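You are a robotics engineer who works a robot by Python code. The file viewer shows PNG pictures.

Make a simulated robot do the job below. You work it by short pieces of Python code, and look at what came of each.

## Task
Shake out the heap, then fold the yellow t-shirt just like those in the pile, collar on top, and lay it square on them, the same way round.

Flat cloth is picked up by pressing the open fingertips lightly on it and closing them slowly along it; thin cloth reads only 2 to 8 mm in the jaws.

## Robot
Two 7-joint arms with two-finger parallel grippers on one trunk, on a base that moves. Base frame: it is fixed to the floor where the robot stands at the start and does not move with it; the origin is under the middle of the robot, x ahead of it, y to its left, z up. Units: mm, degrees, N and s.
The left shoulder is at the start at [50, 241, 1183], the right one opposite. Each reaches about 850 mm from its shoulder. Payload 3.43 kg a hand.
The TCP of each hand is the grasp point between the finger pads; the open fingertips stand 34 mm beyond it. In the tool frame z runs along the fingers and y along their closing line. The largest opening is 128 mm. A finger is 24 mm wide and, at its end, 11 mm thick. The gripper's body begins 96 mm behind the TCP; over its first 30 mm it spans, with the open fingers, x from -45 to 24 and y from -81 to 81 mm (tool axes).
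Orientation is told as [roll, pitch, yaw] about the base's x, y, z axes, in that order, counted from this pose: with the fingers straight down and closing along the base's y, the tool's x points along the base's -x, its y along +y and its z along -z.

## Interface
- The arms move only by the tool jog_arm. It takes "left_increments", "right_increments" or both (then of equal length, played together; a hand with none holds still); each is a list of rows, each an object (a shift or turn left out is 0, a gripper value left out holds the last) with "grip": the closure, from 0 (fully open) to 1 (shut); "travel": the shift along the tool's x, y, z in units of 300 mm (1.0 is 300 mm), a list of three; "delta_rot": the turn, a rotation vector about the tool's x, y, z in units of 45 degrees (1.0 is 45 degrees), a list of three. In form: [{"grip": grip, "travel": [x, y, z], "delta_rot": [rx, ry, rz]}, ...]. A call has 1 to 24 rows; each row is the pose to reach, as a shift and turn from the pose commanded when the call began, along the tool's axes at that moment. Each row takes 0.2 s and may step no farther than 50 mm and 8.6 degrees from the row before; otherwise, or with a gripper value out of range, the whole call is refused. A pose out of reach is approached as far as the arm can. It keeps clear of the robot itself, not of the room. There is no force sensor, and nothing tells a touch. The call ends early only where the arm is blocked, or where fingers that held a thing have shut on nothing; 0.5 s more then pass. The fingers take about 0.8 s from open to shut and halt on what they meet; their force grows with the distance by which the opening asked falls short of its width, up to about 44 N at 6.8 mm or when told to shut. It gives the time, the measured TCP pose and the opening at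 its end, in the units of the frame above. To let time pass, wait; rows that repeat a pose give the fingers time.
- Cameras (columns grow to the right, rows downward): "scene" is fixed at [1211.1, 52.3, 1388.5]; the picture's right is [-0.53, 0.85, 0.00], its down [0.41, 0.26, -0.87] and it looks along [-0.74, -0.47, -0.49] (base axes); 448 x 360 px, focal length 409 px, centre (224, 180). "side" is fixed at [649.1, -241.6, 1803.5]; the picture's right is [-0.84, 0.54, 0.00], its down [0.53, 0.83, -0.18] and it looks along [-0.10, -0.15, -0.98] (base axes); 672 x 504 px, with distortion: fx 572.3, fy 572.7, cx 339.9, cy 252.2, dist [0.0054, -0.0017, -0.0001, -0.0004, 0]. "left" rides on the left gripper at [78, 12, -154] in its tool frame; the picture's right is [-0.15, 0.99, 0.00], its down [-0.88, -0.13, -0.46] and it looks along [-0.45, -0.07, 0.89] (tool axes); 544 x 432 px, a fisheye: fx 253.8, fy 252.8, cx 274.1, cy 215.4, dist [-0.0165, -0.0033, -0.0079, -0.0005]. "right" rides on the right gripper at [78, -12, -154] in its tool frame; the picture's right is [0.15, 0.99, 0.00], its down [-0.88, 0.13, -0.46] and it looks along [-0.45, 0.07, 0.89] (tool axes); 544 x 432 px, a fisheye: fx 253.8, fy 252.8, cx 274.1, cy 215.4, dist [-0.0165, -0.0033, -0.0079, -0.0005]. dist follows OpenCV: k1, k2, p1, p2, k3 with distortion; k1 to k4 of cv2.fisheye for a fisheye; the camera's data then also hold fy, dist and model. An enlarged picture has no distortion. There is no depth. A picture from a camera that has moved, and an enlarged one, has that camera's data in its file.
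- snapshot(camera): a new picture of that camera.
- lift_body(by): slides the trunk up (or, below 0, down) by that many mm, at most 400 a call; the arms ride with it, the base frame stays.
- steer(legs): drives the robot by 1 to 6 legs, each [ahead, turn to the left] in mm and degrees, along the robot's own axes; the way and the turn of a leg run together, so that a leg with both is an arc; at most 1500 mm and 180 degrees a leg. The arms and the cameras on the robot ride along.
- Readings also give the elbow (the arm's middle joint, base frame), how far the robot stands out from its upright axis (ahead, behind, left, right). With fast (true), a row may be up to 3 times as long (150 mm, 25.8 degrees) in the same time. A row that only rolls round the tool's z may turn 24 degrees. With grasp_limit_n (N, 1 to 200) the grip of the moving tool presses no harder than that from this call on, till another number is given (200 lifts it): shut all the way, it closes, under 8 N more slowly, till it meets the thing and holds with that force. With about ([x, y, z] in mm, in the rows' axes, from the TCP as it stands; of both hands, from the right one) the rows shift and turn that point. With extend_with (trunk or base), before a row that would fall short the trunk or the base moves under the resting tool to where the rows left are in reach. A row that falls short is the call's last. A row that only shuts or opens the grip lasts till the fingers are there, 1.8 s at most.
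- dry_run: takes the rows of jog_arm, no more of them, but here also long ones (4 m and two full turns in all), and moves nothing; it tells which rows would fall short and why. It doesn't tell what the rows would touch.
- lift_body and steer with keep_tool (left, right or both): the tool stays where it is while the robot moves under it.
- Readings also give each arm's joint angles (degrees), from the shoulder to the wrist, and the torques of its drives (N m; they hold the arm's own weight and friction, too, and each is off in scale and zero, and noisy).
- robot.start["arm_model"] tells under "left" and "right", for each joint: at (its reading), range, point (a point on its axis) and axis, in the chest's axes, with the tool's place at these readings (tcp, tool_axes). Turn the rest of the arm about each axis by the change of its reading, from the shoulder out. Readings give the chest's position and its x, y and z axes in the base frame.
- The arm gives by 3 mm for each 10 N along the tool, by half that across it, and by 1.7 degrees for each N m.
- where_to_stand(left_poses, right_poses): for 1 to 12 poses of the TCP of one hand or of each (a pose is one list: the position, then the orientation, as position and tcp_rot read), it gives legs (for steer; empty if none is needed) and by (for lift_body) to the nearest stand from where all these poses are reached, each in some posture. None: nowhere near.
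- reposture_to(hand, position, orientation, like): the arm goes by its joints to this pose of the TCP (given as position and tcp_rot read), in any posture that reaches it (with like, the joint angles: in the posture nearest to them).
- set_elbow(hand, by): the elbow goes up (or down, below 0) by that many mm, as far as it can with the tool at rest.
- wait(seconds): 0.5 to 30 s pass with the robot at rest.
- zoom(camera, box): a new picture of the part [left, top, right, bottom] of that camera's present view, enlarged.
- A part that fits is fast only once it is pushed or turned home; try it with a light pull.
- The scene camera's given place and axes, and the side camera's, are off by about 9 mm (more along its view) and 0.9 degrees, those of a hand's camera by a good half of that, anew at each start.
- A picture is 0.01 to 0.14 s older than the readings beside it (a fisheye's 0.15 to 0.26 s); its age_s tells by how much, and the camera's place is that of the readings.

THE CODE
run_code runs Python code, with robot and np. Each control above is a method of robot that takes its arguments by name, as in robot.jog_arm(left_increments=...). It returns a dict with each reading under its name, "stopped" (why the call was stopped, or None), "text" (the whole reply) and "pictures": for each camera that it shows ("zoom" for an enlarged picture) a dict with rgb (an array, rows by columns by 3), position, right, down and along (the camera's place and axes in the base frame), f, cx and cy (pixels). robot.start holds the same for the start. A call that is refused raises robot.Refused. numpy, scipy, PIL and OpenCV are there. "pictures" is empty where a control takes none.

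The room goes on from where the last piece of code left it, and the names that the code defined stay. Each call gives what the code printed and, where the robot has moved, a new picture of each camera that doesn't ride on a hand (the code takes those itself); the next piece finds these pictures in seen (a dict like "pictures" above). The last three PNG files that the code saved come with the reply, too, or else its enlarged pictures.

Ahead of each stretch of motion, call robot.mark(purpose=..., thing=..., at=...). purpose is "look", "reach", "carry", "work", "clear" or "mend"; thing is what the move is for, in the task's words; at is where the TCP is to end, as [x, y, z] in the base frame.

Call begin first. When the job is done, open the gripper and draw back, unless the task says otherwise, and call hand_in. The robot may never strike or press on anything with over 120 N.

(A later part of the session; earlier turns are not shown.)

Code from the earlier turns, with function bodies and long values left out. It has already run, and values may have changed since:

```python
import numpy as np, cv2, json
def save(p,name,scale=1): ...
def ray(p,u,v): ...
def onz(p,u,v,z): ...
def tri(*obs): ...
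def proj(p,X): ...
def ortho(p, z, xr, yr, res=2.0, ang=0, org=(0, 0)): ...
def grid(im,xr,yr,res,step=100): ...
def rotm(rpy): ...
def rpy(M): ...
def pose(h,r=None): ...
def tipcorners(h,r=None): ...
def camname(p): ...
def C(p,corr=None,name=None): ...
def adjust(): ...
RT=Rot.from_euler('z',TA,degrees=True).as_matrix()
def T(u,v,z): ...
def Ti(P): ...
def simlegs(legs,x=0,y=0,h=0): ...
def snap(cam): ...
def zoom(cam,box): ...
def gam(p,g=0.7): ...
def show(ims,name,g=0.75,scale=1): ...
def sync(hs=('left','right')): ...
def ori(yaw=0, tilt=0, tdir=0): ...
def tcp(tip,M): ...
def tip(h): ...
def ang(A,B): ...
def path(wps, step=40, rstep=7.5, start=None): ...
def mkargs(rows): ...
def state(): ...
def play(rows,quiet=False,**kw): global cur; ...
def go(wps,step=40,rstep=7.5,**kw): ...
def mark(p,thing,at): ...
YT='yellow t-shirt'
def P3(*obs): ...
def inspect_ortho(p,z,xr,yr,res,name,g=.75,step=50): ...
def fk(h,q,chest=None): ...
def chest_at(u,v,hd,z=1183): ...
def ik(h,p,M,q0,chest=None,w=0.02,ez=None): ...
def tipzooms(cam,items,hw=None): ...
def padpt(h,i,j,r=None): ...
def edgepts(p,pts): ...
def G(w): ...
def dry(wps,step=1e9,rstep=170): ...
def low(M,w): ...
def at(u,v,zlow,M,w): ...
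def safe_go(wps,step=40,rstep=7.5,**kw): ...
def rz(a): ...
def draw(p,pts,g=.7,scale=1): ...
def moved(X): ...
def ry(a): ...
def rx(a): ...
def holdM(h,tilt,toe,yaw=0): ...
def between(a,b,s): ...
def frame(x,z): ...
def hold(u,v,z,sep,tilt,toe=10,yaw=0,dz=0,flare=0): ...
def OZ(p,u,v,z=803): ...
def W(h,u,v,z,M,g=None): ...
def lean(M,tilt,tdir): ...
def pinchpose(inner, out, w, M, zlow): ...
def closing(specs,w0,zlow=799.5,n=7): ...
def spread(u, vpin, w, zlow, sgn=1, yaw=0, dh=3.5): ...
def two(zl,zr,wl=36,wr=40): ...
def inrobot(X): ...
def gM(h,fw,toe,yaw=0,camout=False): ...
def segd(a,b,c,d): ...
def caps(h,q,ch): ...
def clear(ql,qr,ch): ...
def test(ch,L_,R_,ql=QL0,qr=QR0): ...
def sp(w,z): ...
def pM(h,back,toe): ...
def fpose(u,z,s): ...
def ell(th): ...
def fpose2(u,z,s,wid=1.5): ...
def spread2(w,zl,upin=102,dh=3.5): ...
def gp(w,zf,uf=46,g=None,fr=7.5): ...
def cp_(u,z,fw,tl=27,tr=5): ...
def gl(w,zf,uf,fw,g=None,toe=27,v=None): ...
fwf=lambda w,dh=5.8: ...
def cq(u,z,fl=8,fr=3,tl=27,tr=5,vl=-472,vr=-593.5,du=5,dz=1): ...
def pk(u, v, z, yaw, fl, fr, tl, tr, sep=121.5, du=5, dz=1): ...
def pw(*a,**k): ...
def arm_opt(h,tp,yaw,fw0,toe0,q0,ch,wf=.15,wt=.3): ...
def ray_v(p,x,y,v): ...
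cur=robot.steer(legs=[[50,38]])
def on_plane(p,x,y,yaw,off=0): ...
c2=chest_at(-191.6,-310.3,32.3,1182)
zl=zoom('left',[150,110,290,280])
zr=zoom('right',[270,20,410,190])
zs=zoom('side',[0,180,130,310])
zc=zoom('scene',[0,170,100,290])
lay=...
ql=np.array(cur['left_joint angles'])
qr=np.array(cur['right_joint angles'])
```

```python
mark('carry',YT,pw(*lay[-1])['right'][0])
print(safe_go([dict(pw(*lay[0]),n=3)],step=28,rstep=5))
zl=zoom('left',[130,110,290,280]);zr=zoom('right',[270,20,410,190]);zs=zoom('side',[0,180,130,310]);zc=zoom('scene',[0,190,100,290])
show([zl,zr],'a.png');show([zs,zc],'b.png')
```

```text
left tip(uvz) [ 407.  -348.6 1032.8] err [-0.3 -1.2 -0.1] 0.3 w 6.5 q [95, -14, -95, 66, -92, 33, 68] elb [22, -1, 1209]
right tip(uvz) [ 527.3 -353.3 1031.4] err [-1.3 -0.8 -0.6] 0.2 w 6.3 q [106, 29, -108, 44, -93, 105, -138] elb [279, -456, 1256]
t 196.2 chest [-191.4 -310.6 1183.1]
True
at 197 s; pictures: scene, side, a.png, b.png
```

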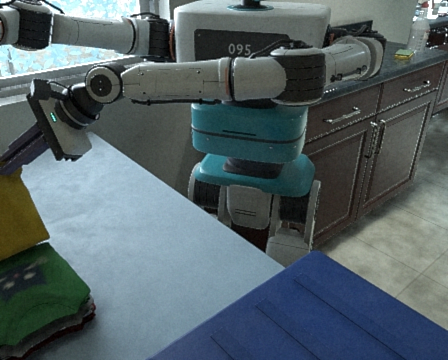

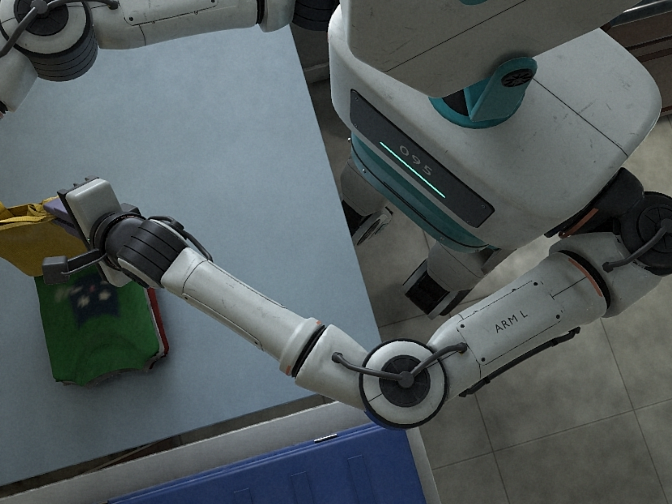

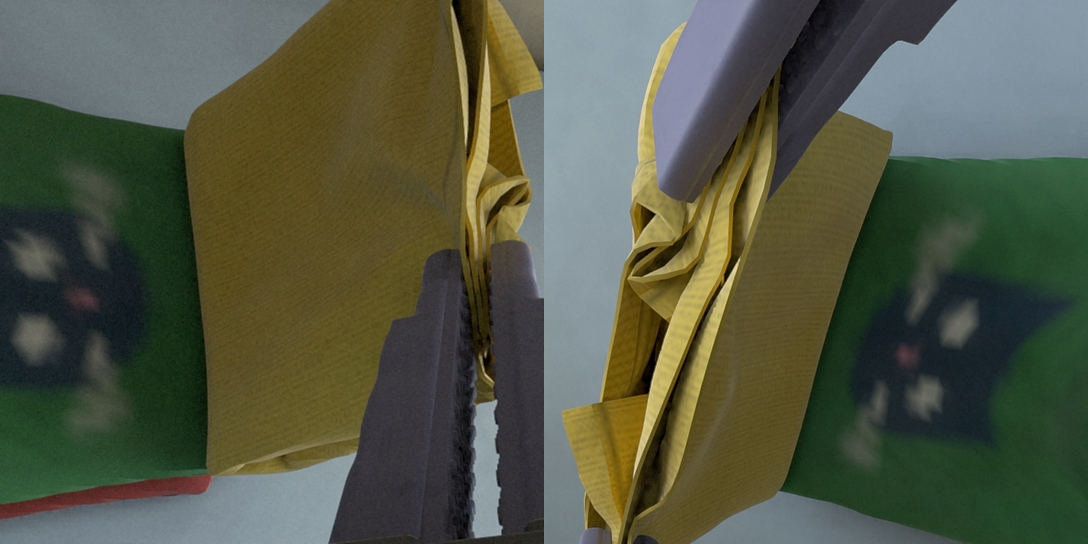

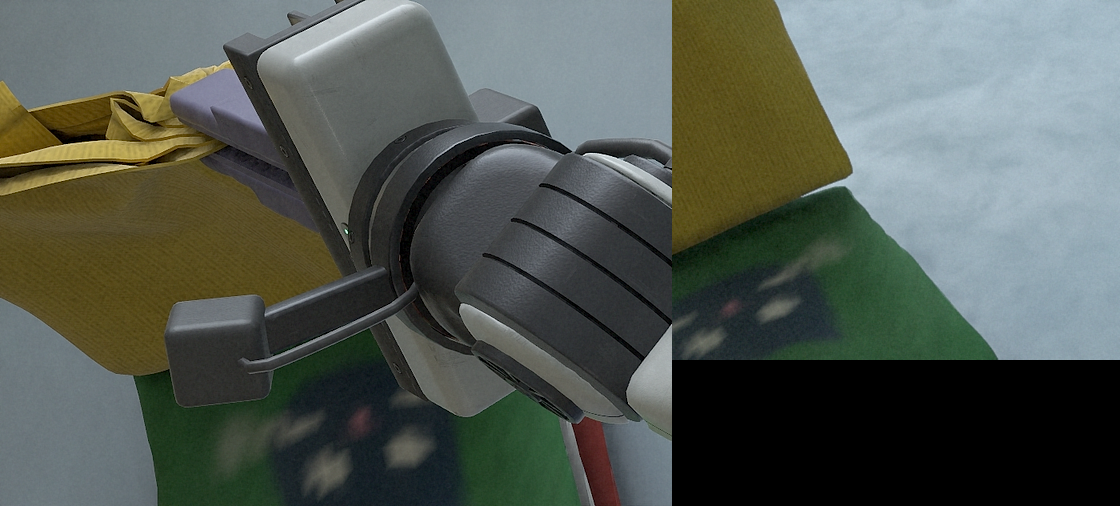

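```python
print('near corner',P3((zl,209,472),(zr,892-544,133),(zc,852-672,175)))
print('far corner',P3((zl,186,130),(zr,779-544,493),(zs,120,373)))
for z in (856,862,868):
    print(z,'L',OZ(zl,209,472,z),OZ(zl,202,300,z),OZ(zl,186,130,z),'R',OZ(zr,348,133,z),OZ(zr,287,320,z),OZ(zr,235,493,z),'S',OZ(zs,120,373,z),'C',OZ(zc,180,175,z),OZ(zc,0,255,z))
```

```text
near corner (array([ 365.6, -310.6,  876.2]), array([3.5, 3.4, 0.9]))
far corner (array([ 531.2, -307.1,  878. ]), array([2.9, 0.8, 3. ]))
856 L [ 370.  -315.1  856. ] [ 452.1 -315.1  856. ] [ 541.  -310.9  856. ] R [ 358.  -312.9  856. ] [ 436.8 -311.5  856. ] [ 538.5 -307.   856. ] S [ 544.6 -315.9  856. ] C [ 359.5 -337.6  856. ] [ 458.4 -330.8  856. ]
862 L [ 369.7 -313.5  862. ] [ 450.3 -313.6  862. ] [ 537.5 -309.3  862. ] R [ 359.3 -312.6  862. ] [ 436.7 -311.3  862. ] [ 536.7 -306.9  862. ] S [ 541.6 -314.2  862. ] C [ 361.2 -329.1  862. ] [ 459.1 -322.4  862. ]
868 L [ 369.4 -311.9  868. ] [ 448.4 -312.   868. ] [ 534.1 -307.8  868. ] R [ 360.6 -312.4  868. ] [ 436.6 -311.1  868. ] [ 534.8 -306.7  868. ] S [ 538.6 -312.5  868. ] C [ 363.  -320.7  868. ] [ 459.7 -314.   868. ]
at 197 s; pictures: none, as the robot has not moved
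```

```python
print('nose',P3((zl,80,298),(zr,907-544,355),(zs,360,421),(zc,730-672,309)))
print('eye near',P3((zl,37,338),(zr,957-544,322),(zs,413,449),(zc,777-672,309)))
print('eye far',P3((zl,32,256),(zr,925-544,396),(zs,331,466),(zc,706-672,337)))
z5=zoom('scene',[0,220,62,270]);z6=zoom('left',[160,225,240,285]);z7=zoom('right',[330,120,390,180])
show([z5,z6,z7],'a.png',gamma=0.6) if False else show([z5,z6,z7],'a.png',0.6)
```

```text
nose (array([ 447.5, -266.1,  857.5]), array([2.7, 1.9, 0.9, 0.4]))
eye near (array([ 428.8, -249.7,  857.3]), array([2.6, 2.1, 1.3, 0.4]))
eye far (array([ 463.5, -249.2,  860.2]), array([3.5, 1.3, 2.1, 0.5]))
at 197 s; pictures: a.png
```

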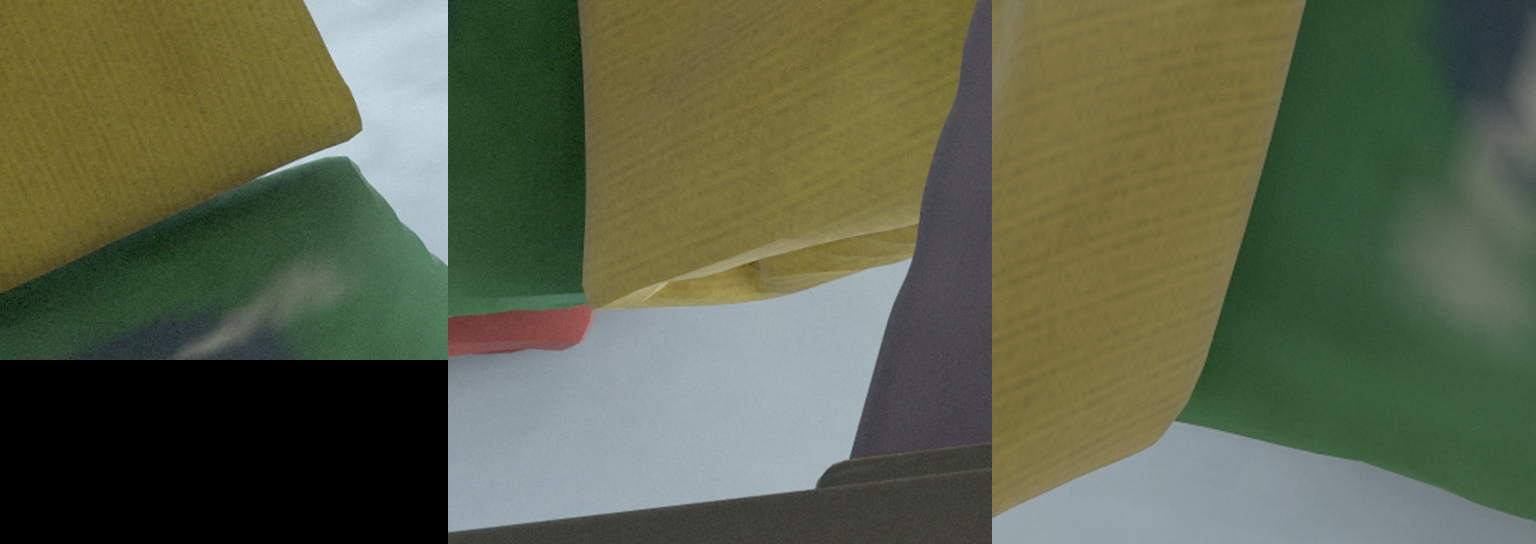

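```python
mark('mend',YT,pw(470,-352,1046,90,-42,-22,38,-6)['right'][0])
print(safe_go([dict(pw(470,-352,1046,90,-42,-22,38,-6),n=2)],step=28,rstep=5))
zl=zoom('left',[130,110,290,280]);zr=zoom('right',[270,20,410,190]);zs=zoom('side',[0,180,130,310]);zc=zoom('scene',[0,190,100,290])
show([zl,zr],'a.png');show([zs,zc],'b.png')
```

```text
left tip(uvz) [ 408.7 -350.5 1047.2] err [-0.5 -1.1  0.3] 0.3 w 6.5 q [96, -14, -94, 65, -91, 34, 66] elb [23, -4, 1215]
right tip(uvz) [ 529.7 -354.7 1045.4] err [-0.9 -0.1 -0.6] 0.2 w 6.3 q [107, 28, -108, 42, -93, 106, -140] elb [278, -451, 1262]
t 197.5 chest [-191.3 -310.4 1183. ]
True
at 199 s; pictures: scene, side, a.png, b.png
```

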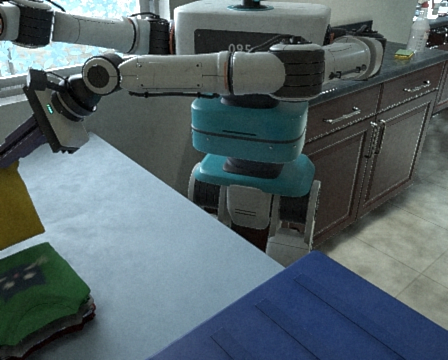

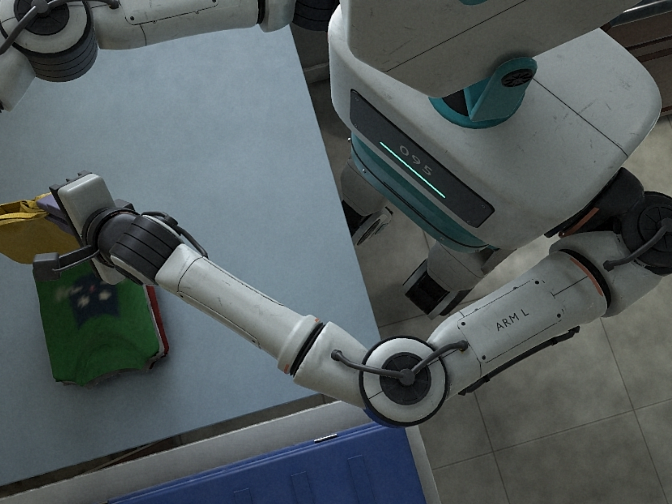

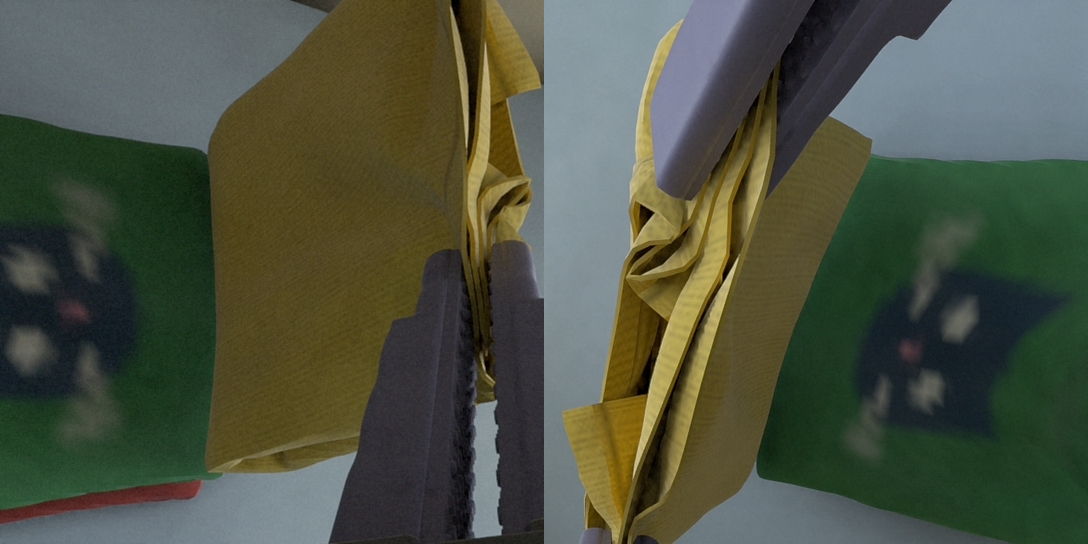

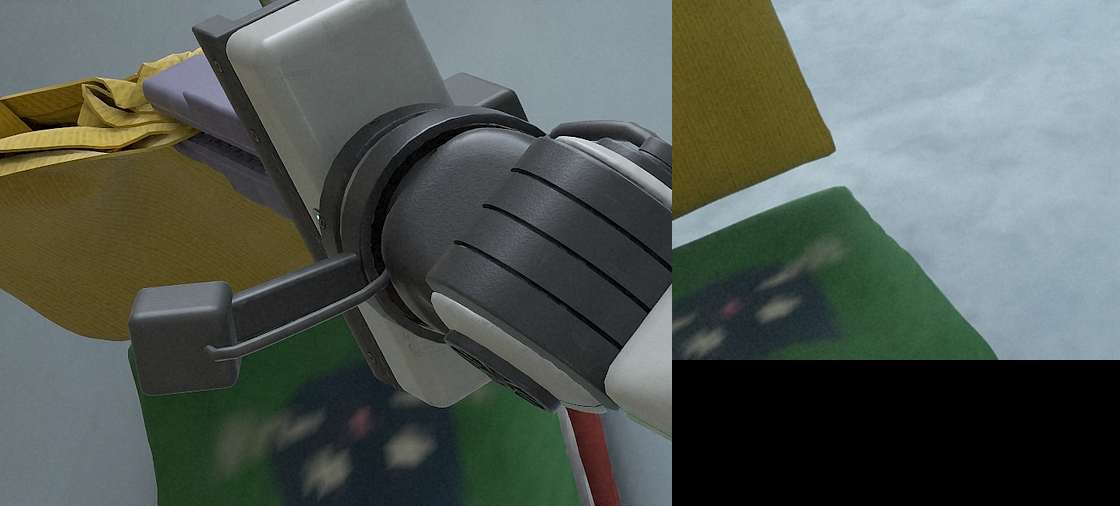

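```python
print('near corner',P3((zl,208,468),(zr,871-544,143),(zc,834-672,150)))
for z in (870,878,886):
    print(z,'L',OZ(zl,208,468,z),OZ(zl,216,300,z),OZ(zl,209,140,z),'R',OZ(zr,327,143,z),OZ(zr,255,320,z),OZ(zr,205,480,z),'S',OZ(zs,110,341,z),'C',OZ(zc,162,150,z),OZ(zc,0,219,z))
print('green fold silhouette',[OZ(zc,60,222,z) for z in (852,858,864)])
```

```text
near corner (array([ 370.3, -316.4,  890.6]), array([5.3, 4.8, 0.9]))
870 L [ 373.6 -316.8  870. ] [ 454.3 -323.8  870. ] [ 539.8 -323.9  870. ] R [ 364.6 -322.3  870. ] [ 442.  -329.9  870. ] [ 537.8 -329.9  870. ] S [ 539.4 -326.7  870. ] C [ 363.2 -347.7  870. ] [ 451.8 -342.2  870. ]
878 L [ 373.1 -314.7  878. ] [ 451.9 -321.5  878. ] [ 535.3 -321.7  878. ] R [ 366.2 -321.8  878. ] [ 441.8 -329.2  878. ] [ 535.3 -329.2  878. ] S [ 535.4 -324.3  878. ] C [ 365.6 -335.9  878. ] [ 452.9 -330.5  878. ]
886 L [ 372.6 -312.6  886. ] [ 449.4 -319.2  886. ] [ 530.8 -319.4  886. ] R [ 367.8 -321.3  886. ] [ 441.6 -328.5  886. ] [ 532.9 -328.5  886. ] S [ 531.4 -321.9  886. ] C [ 368.  -324.1  886. ] [ 453.9 -318.8  886. ]
green fold silhouette [array([ 424.7, -344.2,  852. ]), array([ 425.7, -335.7,  858. ]), array([ 426.8, -327.2,  864. ])]
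at 199 s; pictures: none, as the robot has not moved
```

```python
lay=[(473,-356,1035,90,-42,-22,38,-6),(472,-340,1028,90,-42,-22,38,-6),(470,-312,1024,90,-41,-21,38,-7),(468,-284,1016,90.5,-40,-20,38,-8),(465,-235,989,91,-39,-17,38,-9),(463,-197,949,91.5,-37,-13,38,-10),(461,-179,913,91.5,-36,-11,38,-11),(460,-168,890,91.5,-34,-8,39,-12)]
mark('carry',YT,pw(*lay[-1])['right'][0])
print(safe_go([dict(pw(*lay[0]),n=2)]+[pw(*a) for a in lay[1:5]],step=16,rstep=5))
zl=zoom('left',[100,90,320,300]);zr=zoom('right',[200,0,460,230]);zs=zoom('side',[0,190,190,380]);zc=zoom('scene',[0,190,120,340])
show([zl,zr],'a.png');show([zs,zc],'b.png')
```

```text
left tip(uvz) [ 403.8 -234.9  989.8] err [-0.3 -1.4 -0.1] 0.4 w 6.5 q [92, 1, -97, 73, -89, 32, 56] elb [-6, 72, 1189]
right tip(uvz) [ 524.8 -237.   988.3] err [-0.9 -0.5 -0.7] 0.2 w 6.3 q [99, 11, -105, 25, -93, 98, -138] elb [259, -359, 1225]
t 201.5 chest [-191.4 -310.8 1181.9]
True
at 202 s; pictures: scene, side, a.png, b.png
```

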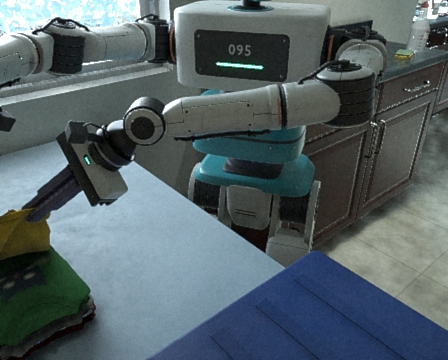

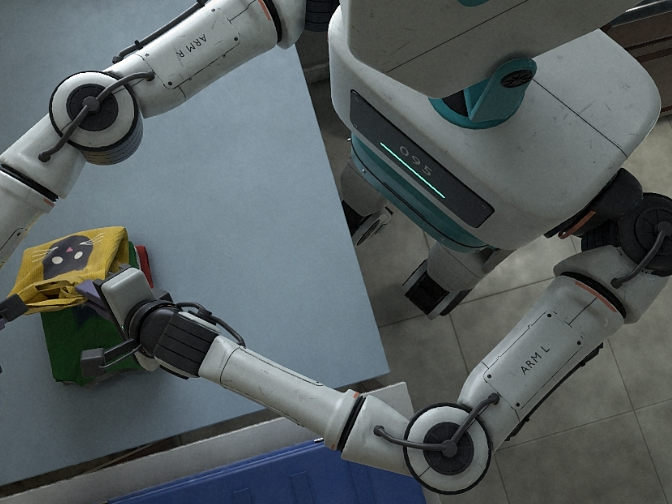

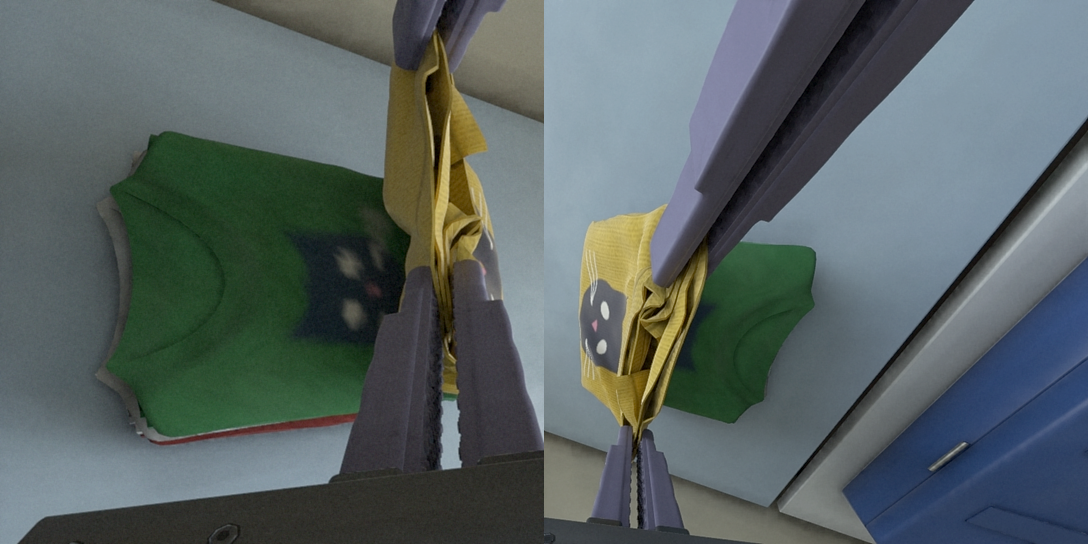

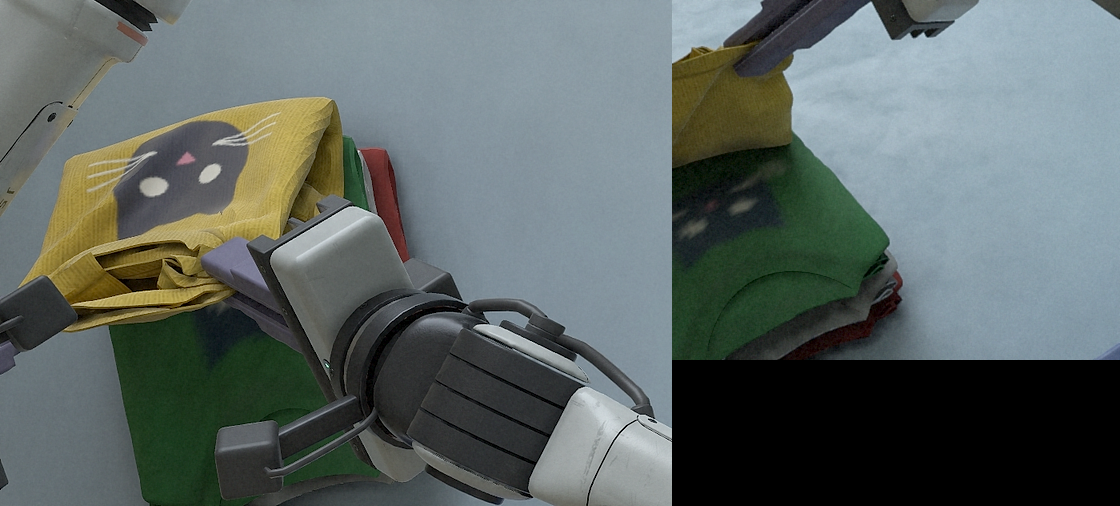

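```python
print('nose',P3((zs,185,159),(zr,595-544,325),(zl,483,268)))
print('eyes',P3((zs,153,187),(zr,602-544,347)),P3((zs,210,174),(zr,605-544,311)))
print('near rear corner',P3((zs,328,98),(zr,592-544,223)))
print('far rear corner',P3((zs,67,160),(zr,582-544,384)))
print('foot front',[OZ(zc,119,143,z) for z in (858,865,872)],[OZ(zc,0,168,z) for z in (858,865,872)])
z5=zoom('side',[10,215,160,320]);z6=zoom('right',[200,80,300,180])
show([z5,z6],'a.png')
```

```text
nose (array([ 452.6, -326.1,  904.8]), array([1.1, 1.8, 2.4]))
eyes (array([ 469.5, -311.9,  914.3]), array([0.7, 0.7])) (array([ 435.1, -310.7,  915.2]), array([0.2, 0.2]))
near rear corner (array([ 367.9, -347.9,  881.9]), array([0.9, 0.9]))
far rear corner (array([ 530.8, -352.2,  884.8]), array([1., 1.]))
foot front [array([ 373.4, -300.1,  858. ]), array([ 375.3, -290.7,  865. ]), array([ 377.2, -281.2,  872. ])] [array([ 458. , -330.5,  858. ]), array([ 458.8, -320.7,  865. ]), array([ 459.6, -310.9,  872. ])]
at 202 s; pictures: a.png
```

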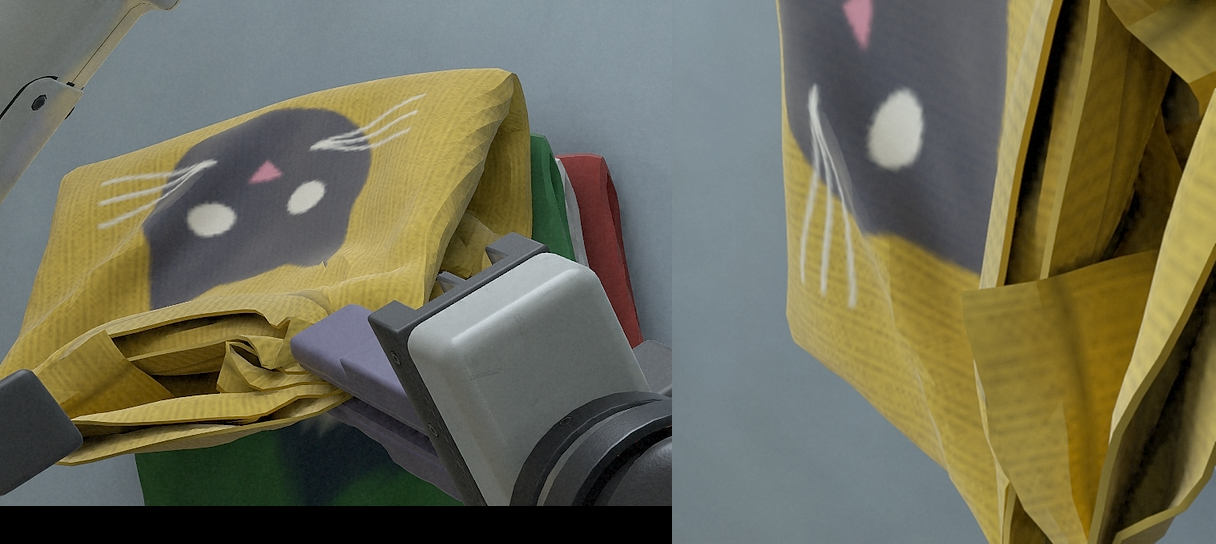

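```python
print(safe_go([pw(*a) for a in lay[5:7]],step=16,rstep=5))
zl=zoom('left',[100,60,400,330]);zr=zoom('right',[160,0,460,260]);zs=zoom('side',[0,205,200,405]);zc=zoom('scene',[0,220,130,360])
show([zl,zr],'a.png');show([zs,zc],'b.png')
```

```text
left tip(uvz) [ 400.2 -178.1  914.2] err [ 0.  -0.   0.2] 0.1 w 6.5 q [85, 6, -100, 72, -91, 28, 48] elb [-21, 93, 1149]
right tip(uvz) [ 520.7 -180.1  913. ] err [-1.2 -0.1  0. ] 0.2 w 6.3 q [92, 7, -104, 24, -92, 87, -134] elb [253, -340, 1188]
t 203.5 chest [-191.4 -310.3 1181.9]
True
at 204 s; pictures: scene, side, a.png, b.png
```

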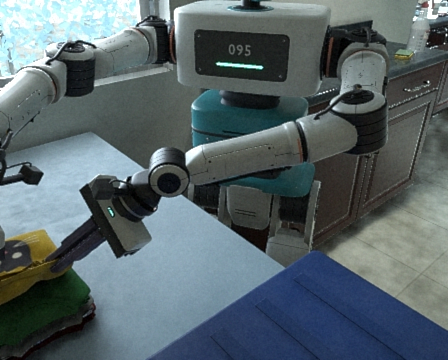

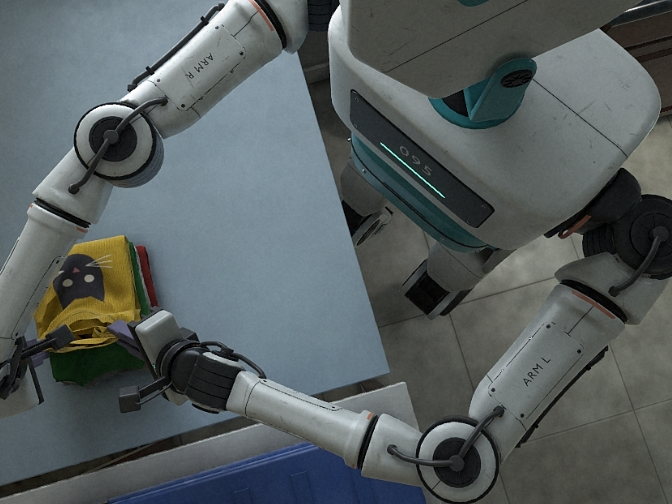

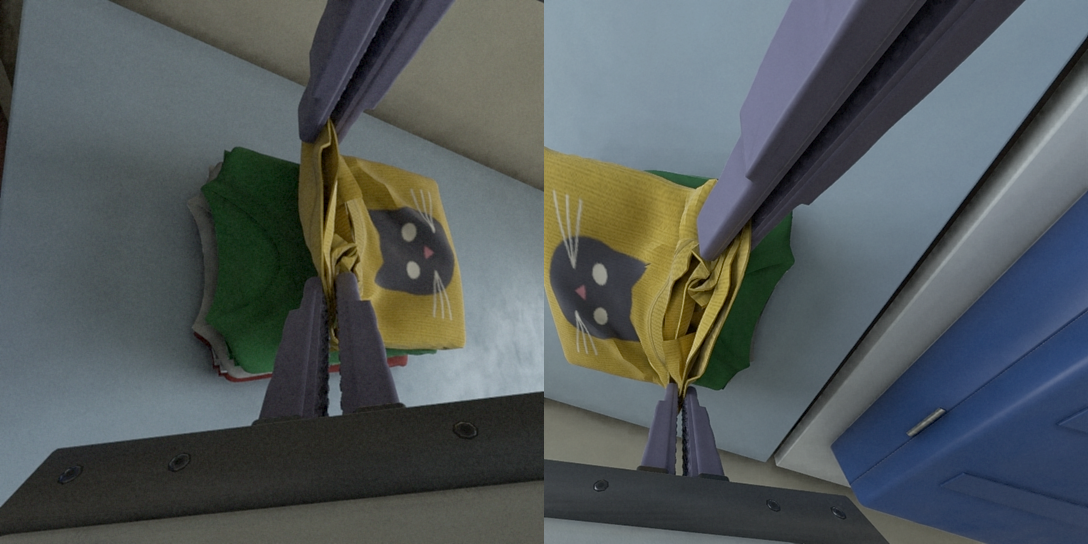

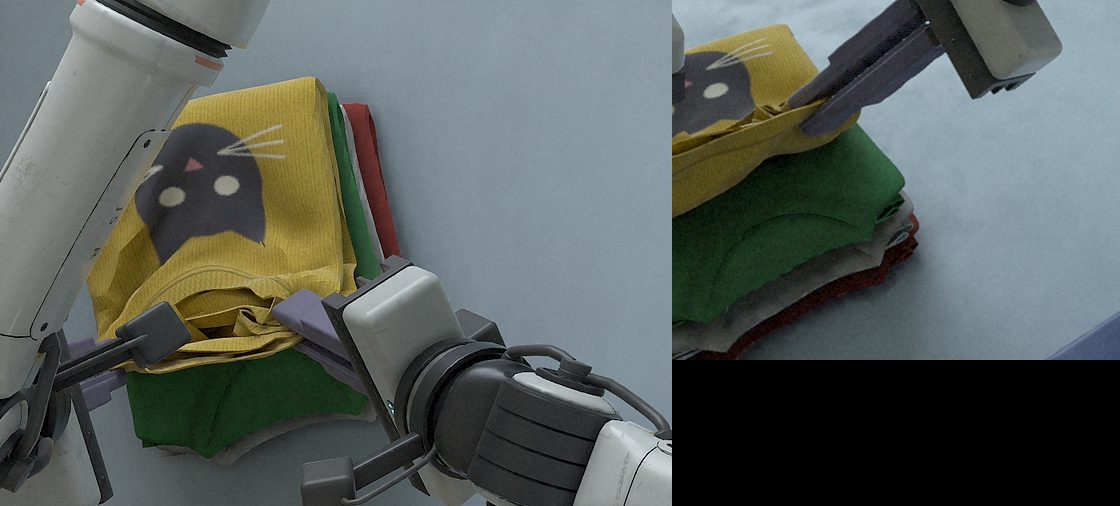

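```python
print('nose',P3((zs,193,165),(zr,581-544,292),(zl,428,253)))
print('eyes',P3((zs,172,197),(zr,600-544,316),(zl,408,232)),P3((zs,226,185),(zr,600-544,273),(zl,413,270),(zc,716-672,90)))
print('near rear corner',P3((zs,316,77),(zl,465,347),(zc,785-672,25)))
print('far rear corner',P3((zl,437,182),(zr,568-544,361)))
i1=inspect_ortho(zs,882,(330,570),(-370,-90),0.45,None,step=20);i2=inspect_ortho(zl,882,(330,570),(-370,-90),0.45,None,step=20)
show([i1,i2],'a.png')
z5=zoom('right',[215,110,345,240]);z6=zoom('side',[40,295,150,370]);show([z5,z6],'b.png')
```

```text
nose (array([ 452.6, -294.4,  893.2]), array([0.3, 1.2, 1. ]))
eyes (array([ 471.5, -278.7,  888.9]), array([0.1, 1.8, 1.7])) (array([ 434.4, -274.9,  892.5]), array([1.3, 1.5, 2.2, 1. ]))
near rear corner (array([ 368.4, -332.1,  885.1]), array([0.9, 2.1, 1.3]))
far rear corner (array([ 530.3, -322.2,  894.4]), array([0.8, 0.8]))
at 204 s; pictures: a.png, b.png
```

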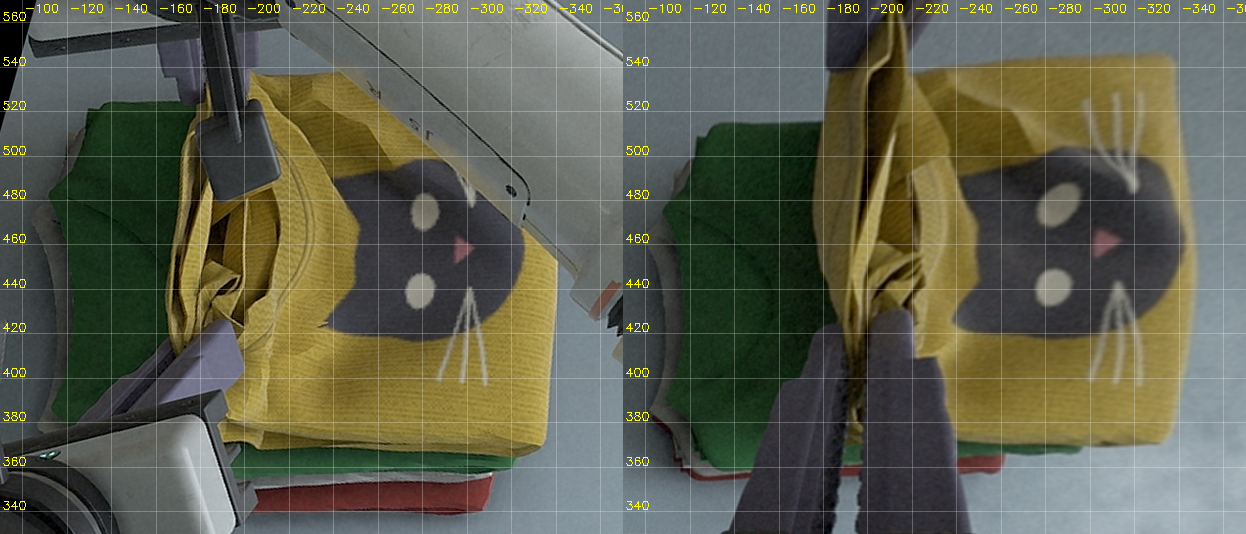

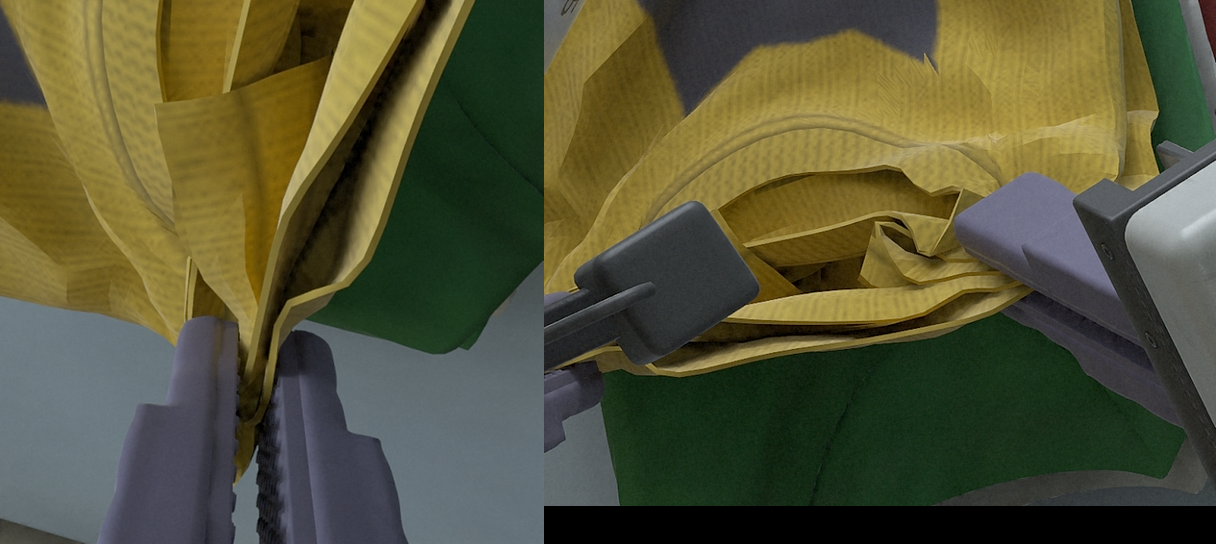

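```python
for fr,tr in ((-11,-13),(-9,-13),(-8,-12)):
    a=(460,-165,888,91.5,-36,fr,39,tr)
    t=robot.dry_run(**mkargs(path([pw(*a)],1e9,170)))['text'];print(a,t[:100])
    if 'every row' in t: break
print(safe_go([pw(460.5,-170,899,91.5,-36,fr,38.5,-12),pw(*a)],step=10,rstep=5))
zl=zoom('left',[100,60,420,330]);zr=zoom('right',[120,0,420,260]);zs=zoom('side',[0,205,200,405]);zc=zoom('scene',[0,220,130,360])
show([zl,zr],'a.png');show([zs,zc],'b.png')
i1=inspect_ortho(zs,882,(330,570),(-370,-90),0.45,None,step=20);i2=inspect_ortho(zl,882,(330,570),(-370,-90),0.45,None,step=20)
show([i1,i2],'c.png')
```

```text
(460, -165, 888, 91.5, -36, -11, 39, -13) every row is in reach
left tip(uvz) [ 399.1 -165.2  889.5] err [ 0.  -1.   0.6] 0.2 w 6.7 q [82, 7, -101, 71, -92, 25, 46] elb [-27, 98, 1134]
right tip(uvz) [ 519.6 -166.6  888.5] err [-1.1 -0.6  0.5] 0.3 w 6.3 q [89, 4, -104, 21, -94, 84, -133] elb [244, -326, 1173]
t 205.0 chest [-191.5 -310.4 1181.9]
True
at 206 s; pictures: scene, side, a.png, b.png, c.png
```

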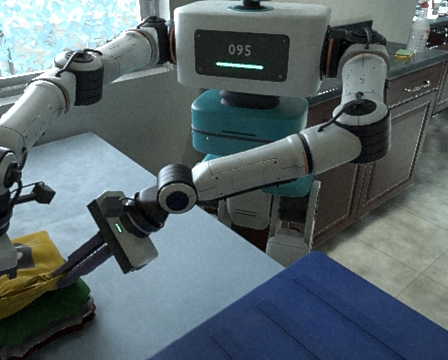

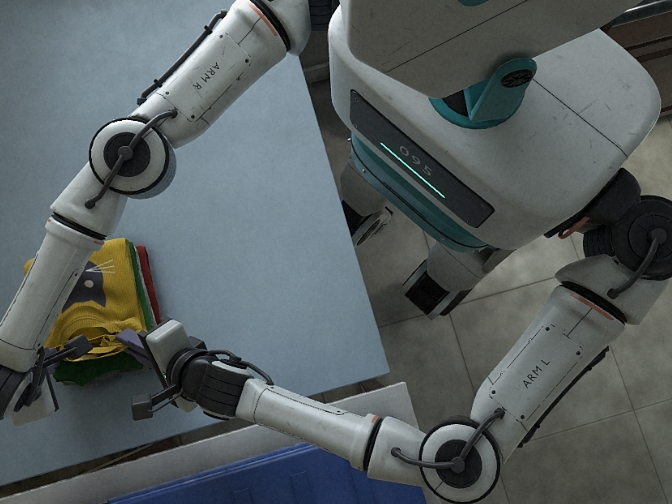

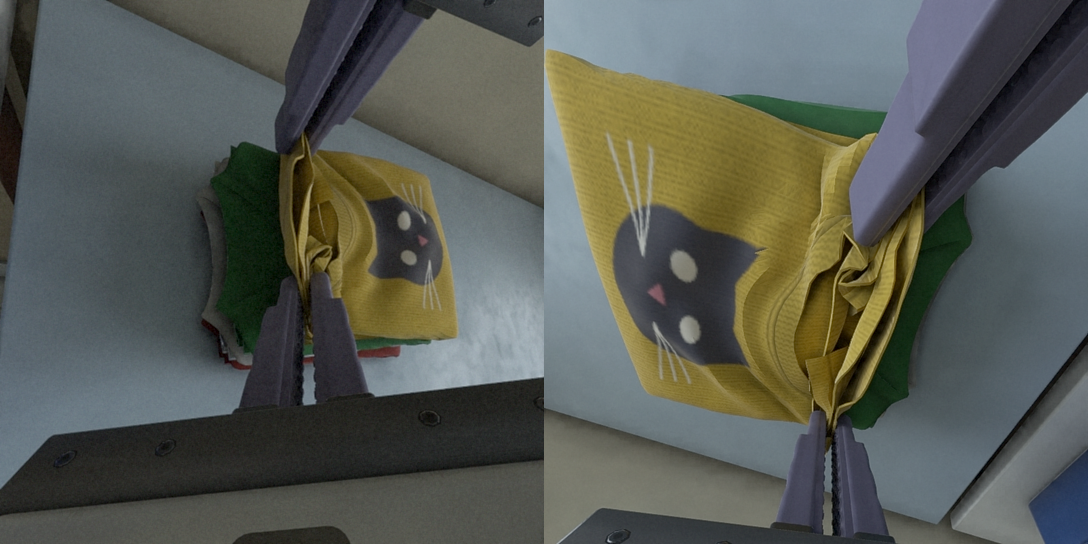

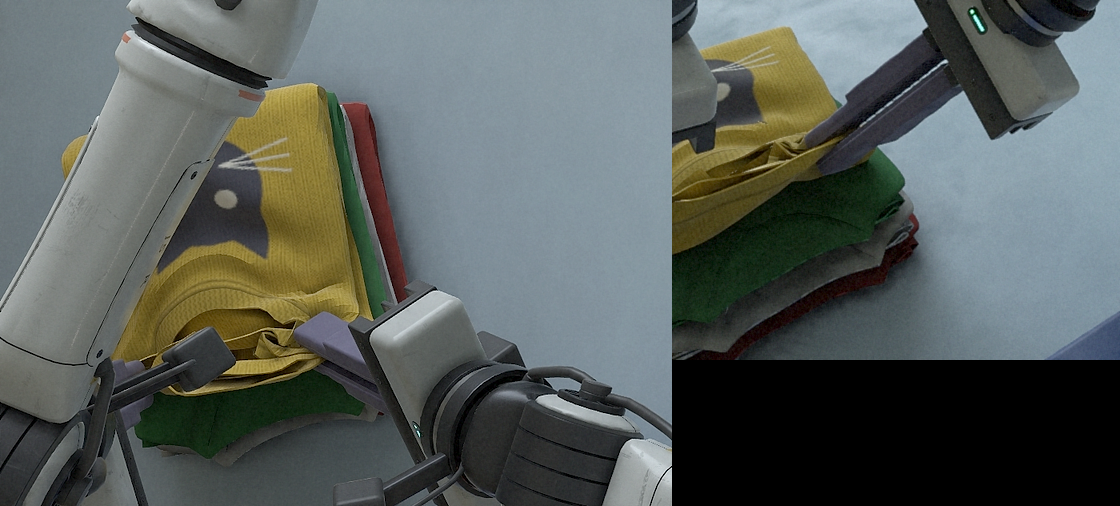

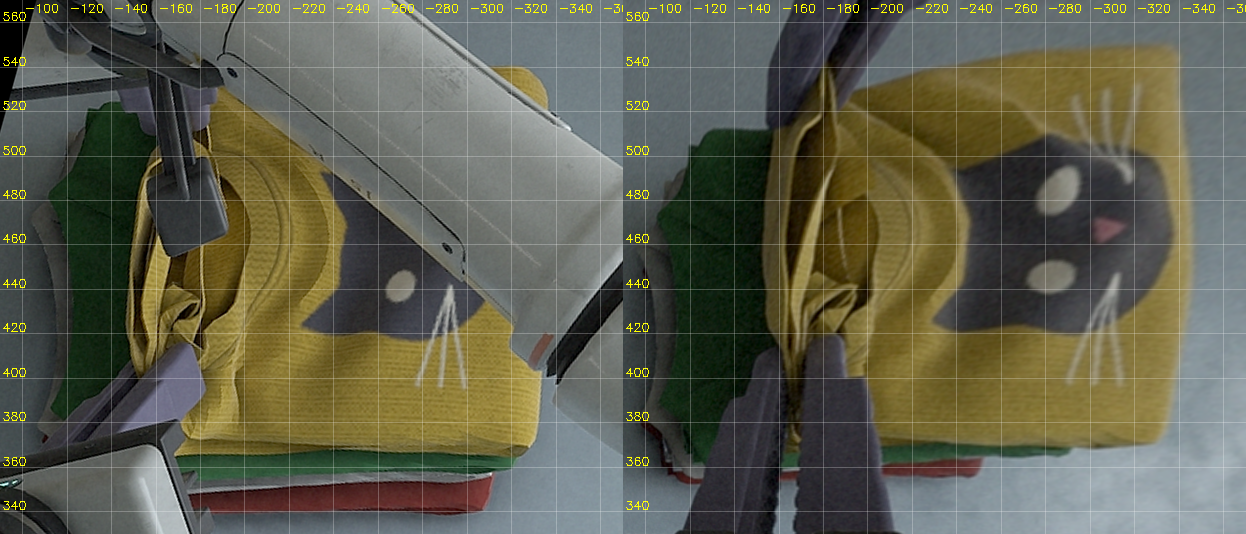

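```python
def rear(h,u,v,z,w,fw,toe,yaw=91.5):
    # the pad on the fold-end (-v) side at (u,v,z), the other one w further towards +v
    M=gM(h,fw,toe,yaw);Mt=RT.T@M;y=Mt[:,1]*np.sign(Mt[1,1])
    c=np.array([u,v,z],float)+y*w/2
    return {h:(tcp(T(*c),M),M,G(w))}
wps=[{**rear('left',399,-168,892,18,-31,38),**rear('right',520.5,-169,889,18,-8,-12)},
     {**rear('left',399,-167,892,32,-25,37),**rear('right',520.5,-168,888,32,-4,-11)},
     {**rear('left',399,-166,891,46,-18,36),**rear('right',520.5,-167,887,46,0,-10)}]
mark('clear',YT,wps[-1]['right'][0])
print(safe_go(wps))
zl=zoom('left',[120,80,420,330]);zr=zoom('right',[140,20,420,260]);zs=zoom('side',[0,205,200,405]);zc=zoom('scene',[0,220,130,360])
show([zl,zr],'a.png');show([zs,zc],'b.png')
```

```text
left tip(uvz) [ 398.3 -144.3  884.4] err [-0.2 -0.3  0.5] 0.2 w 45.6 q [91, 0, -109, 70, -99, 35, 54] elb [-6, 72, 1179]
right tip(uvz) [ 519.3 -144.2  887.2] err [-0.5 -0.2  0.2] 0.1 w 46.2 q [90, 11, -99, 28, -89, 78, -132] elb [261, -357, 1176]
t 208.0 chest [-191.2 -310.2 1182.3]
True
at 208 s; pictures: scene, side, a.png, b.png
```

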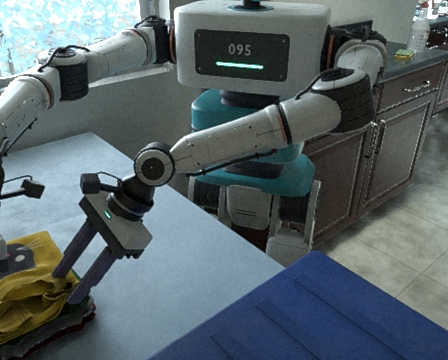

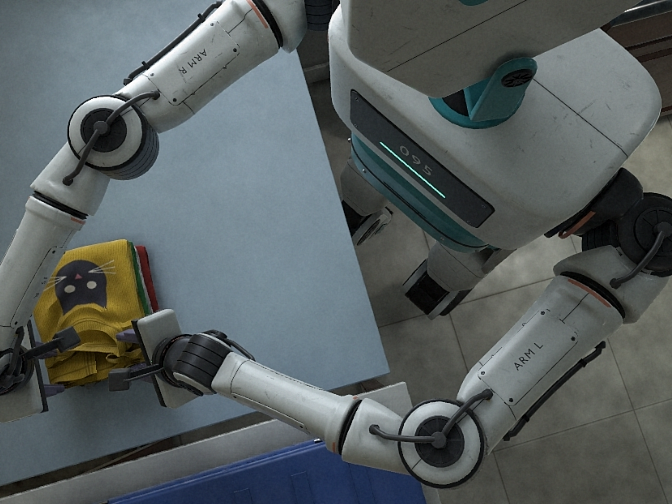

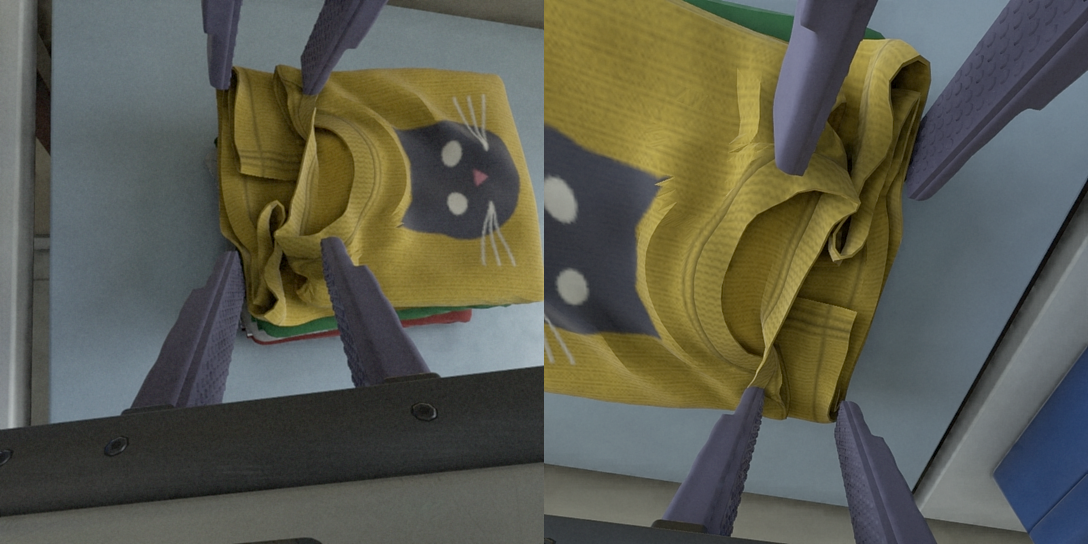

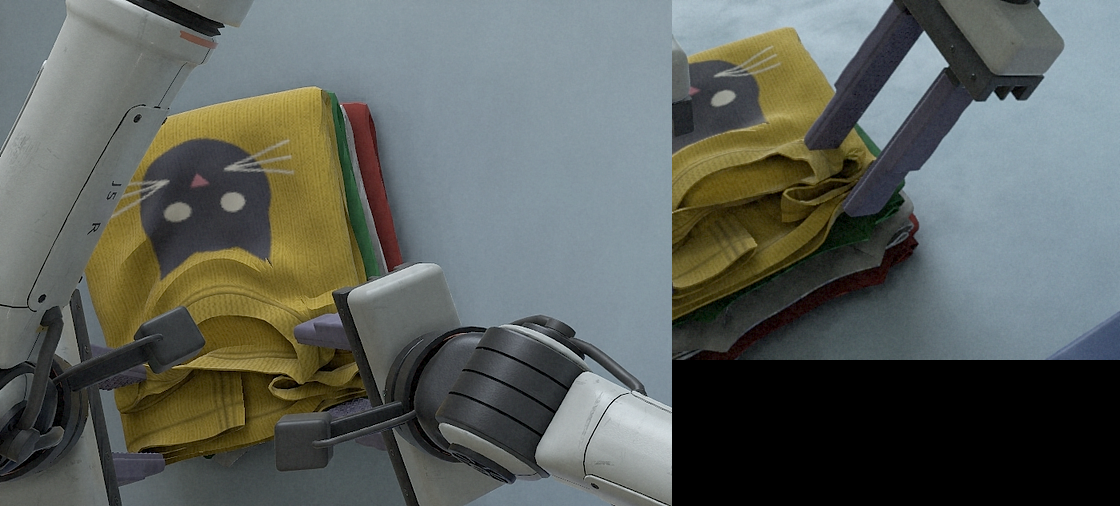

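```python
al=zoom('left',[215,110,345,260]);ar=zoom('right',[225,40,365,215]);as_=zoom('side',[35,290,160,390]);ac=zoom('scene',[0,255,95,335])
show([al,ar],'a.png',scale=1.4);show([as_,ac],'b.png',scale=1.4)
i1=inspect_ortho(zs,876,(330,570),(-370,-90),0.45,None,step=20);i2=inspect_ortho(zl,876,(330,570),(-370,-90),0.45,None,step=20);i3=inspect_ortho(zr,876,(330,570),(-370,-90),0.45,None,step=20)
show([i1,i2,i3],'c.png')
print('nose',P3((zs,199,181),(zl,479,177)))
print('eyes',P3((zs,177,212),(zr,571-544,286),(zl,451,154)),P3((zs,232,202),(zr,558-544,196),(zl,457,204),(zc,722-672,98)))
```

```text
nose (array([ 452.8, -283.8,  890.6]), array([0.5, 0.5]))
eyes (array([ 469.1, -267.8,  889.5]), array([0.8, 2. , 1.7])) (array([ 432.7, -263.4,  892.2]), array([1.2, 2.4, 2. , 1.3]))
at 208 s; pictures: a.png, b.png, c.png
```

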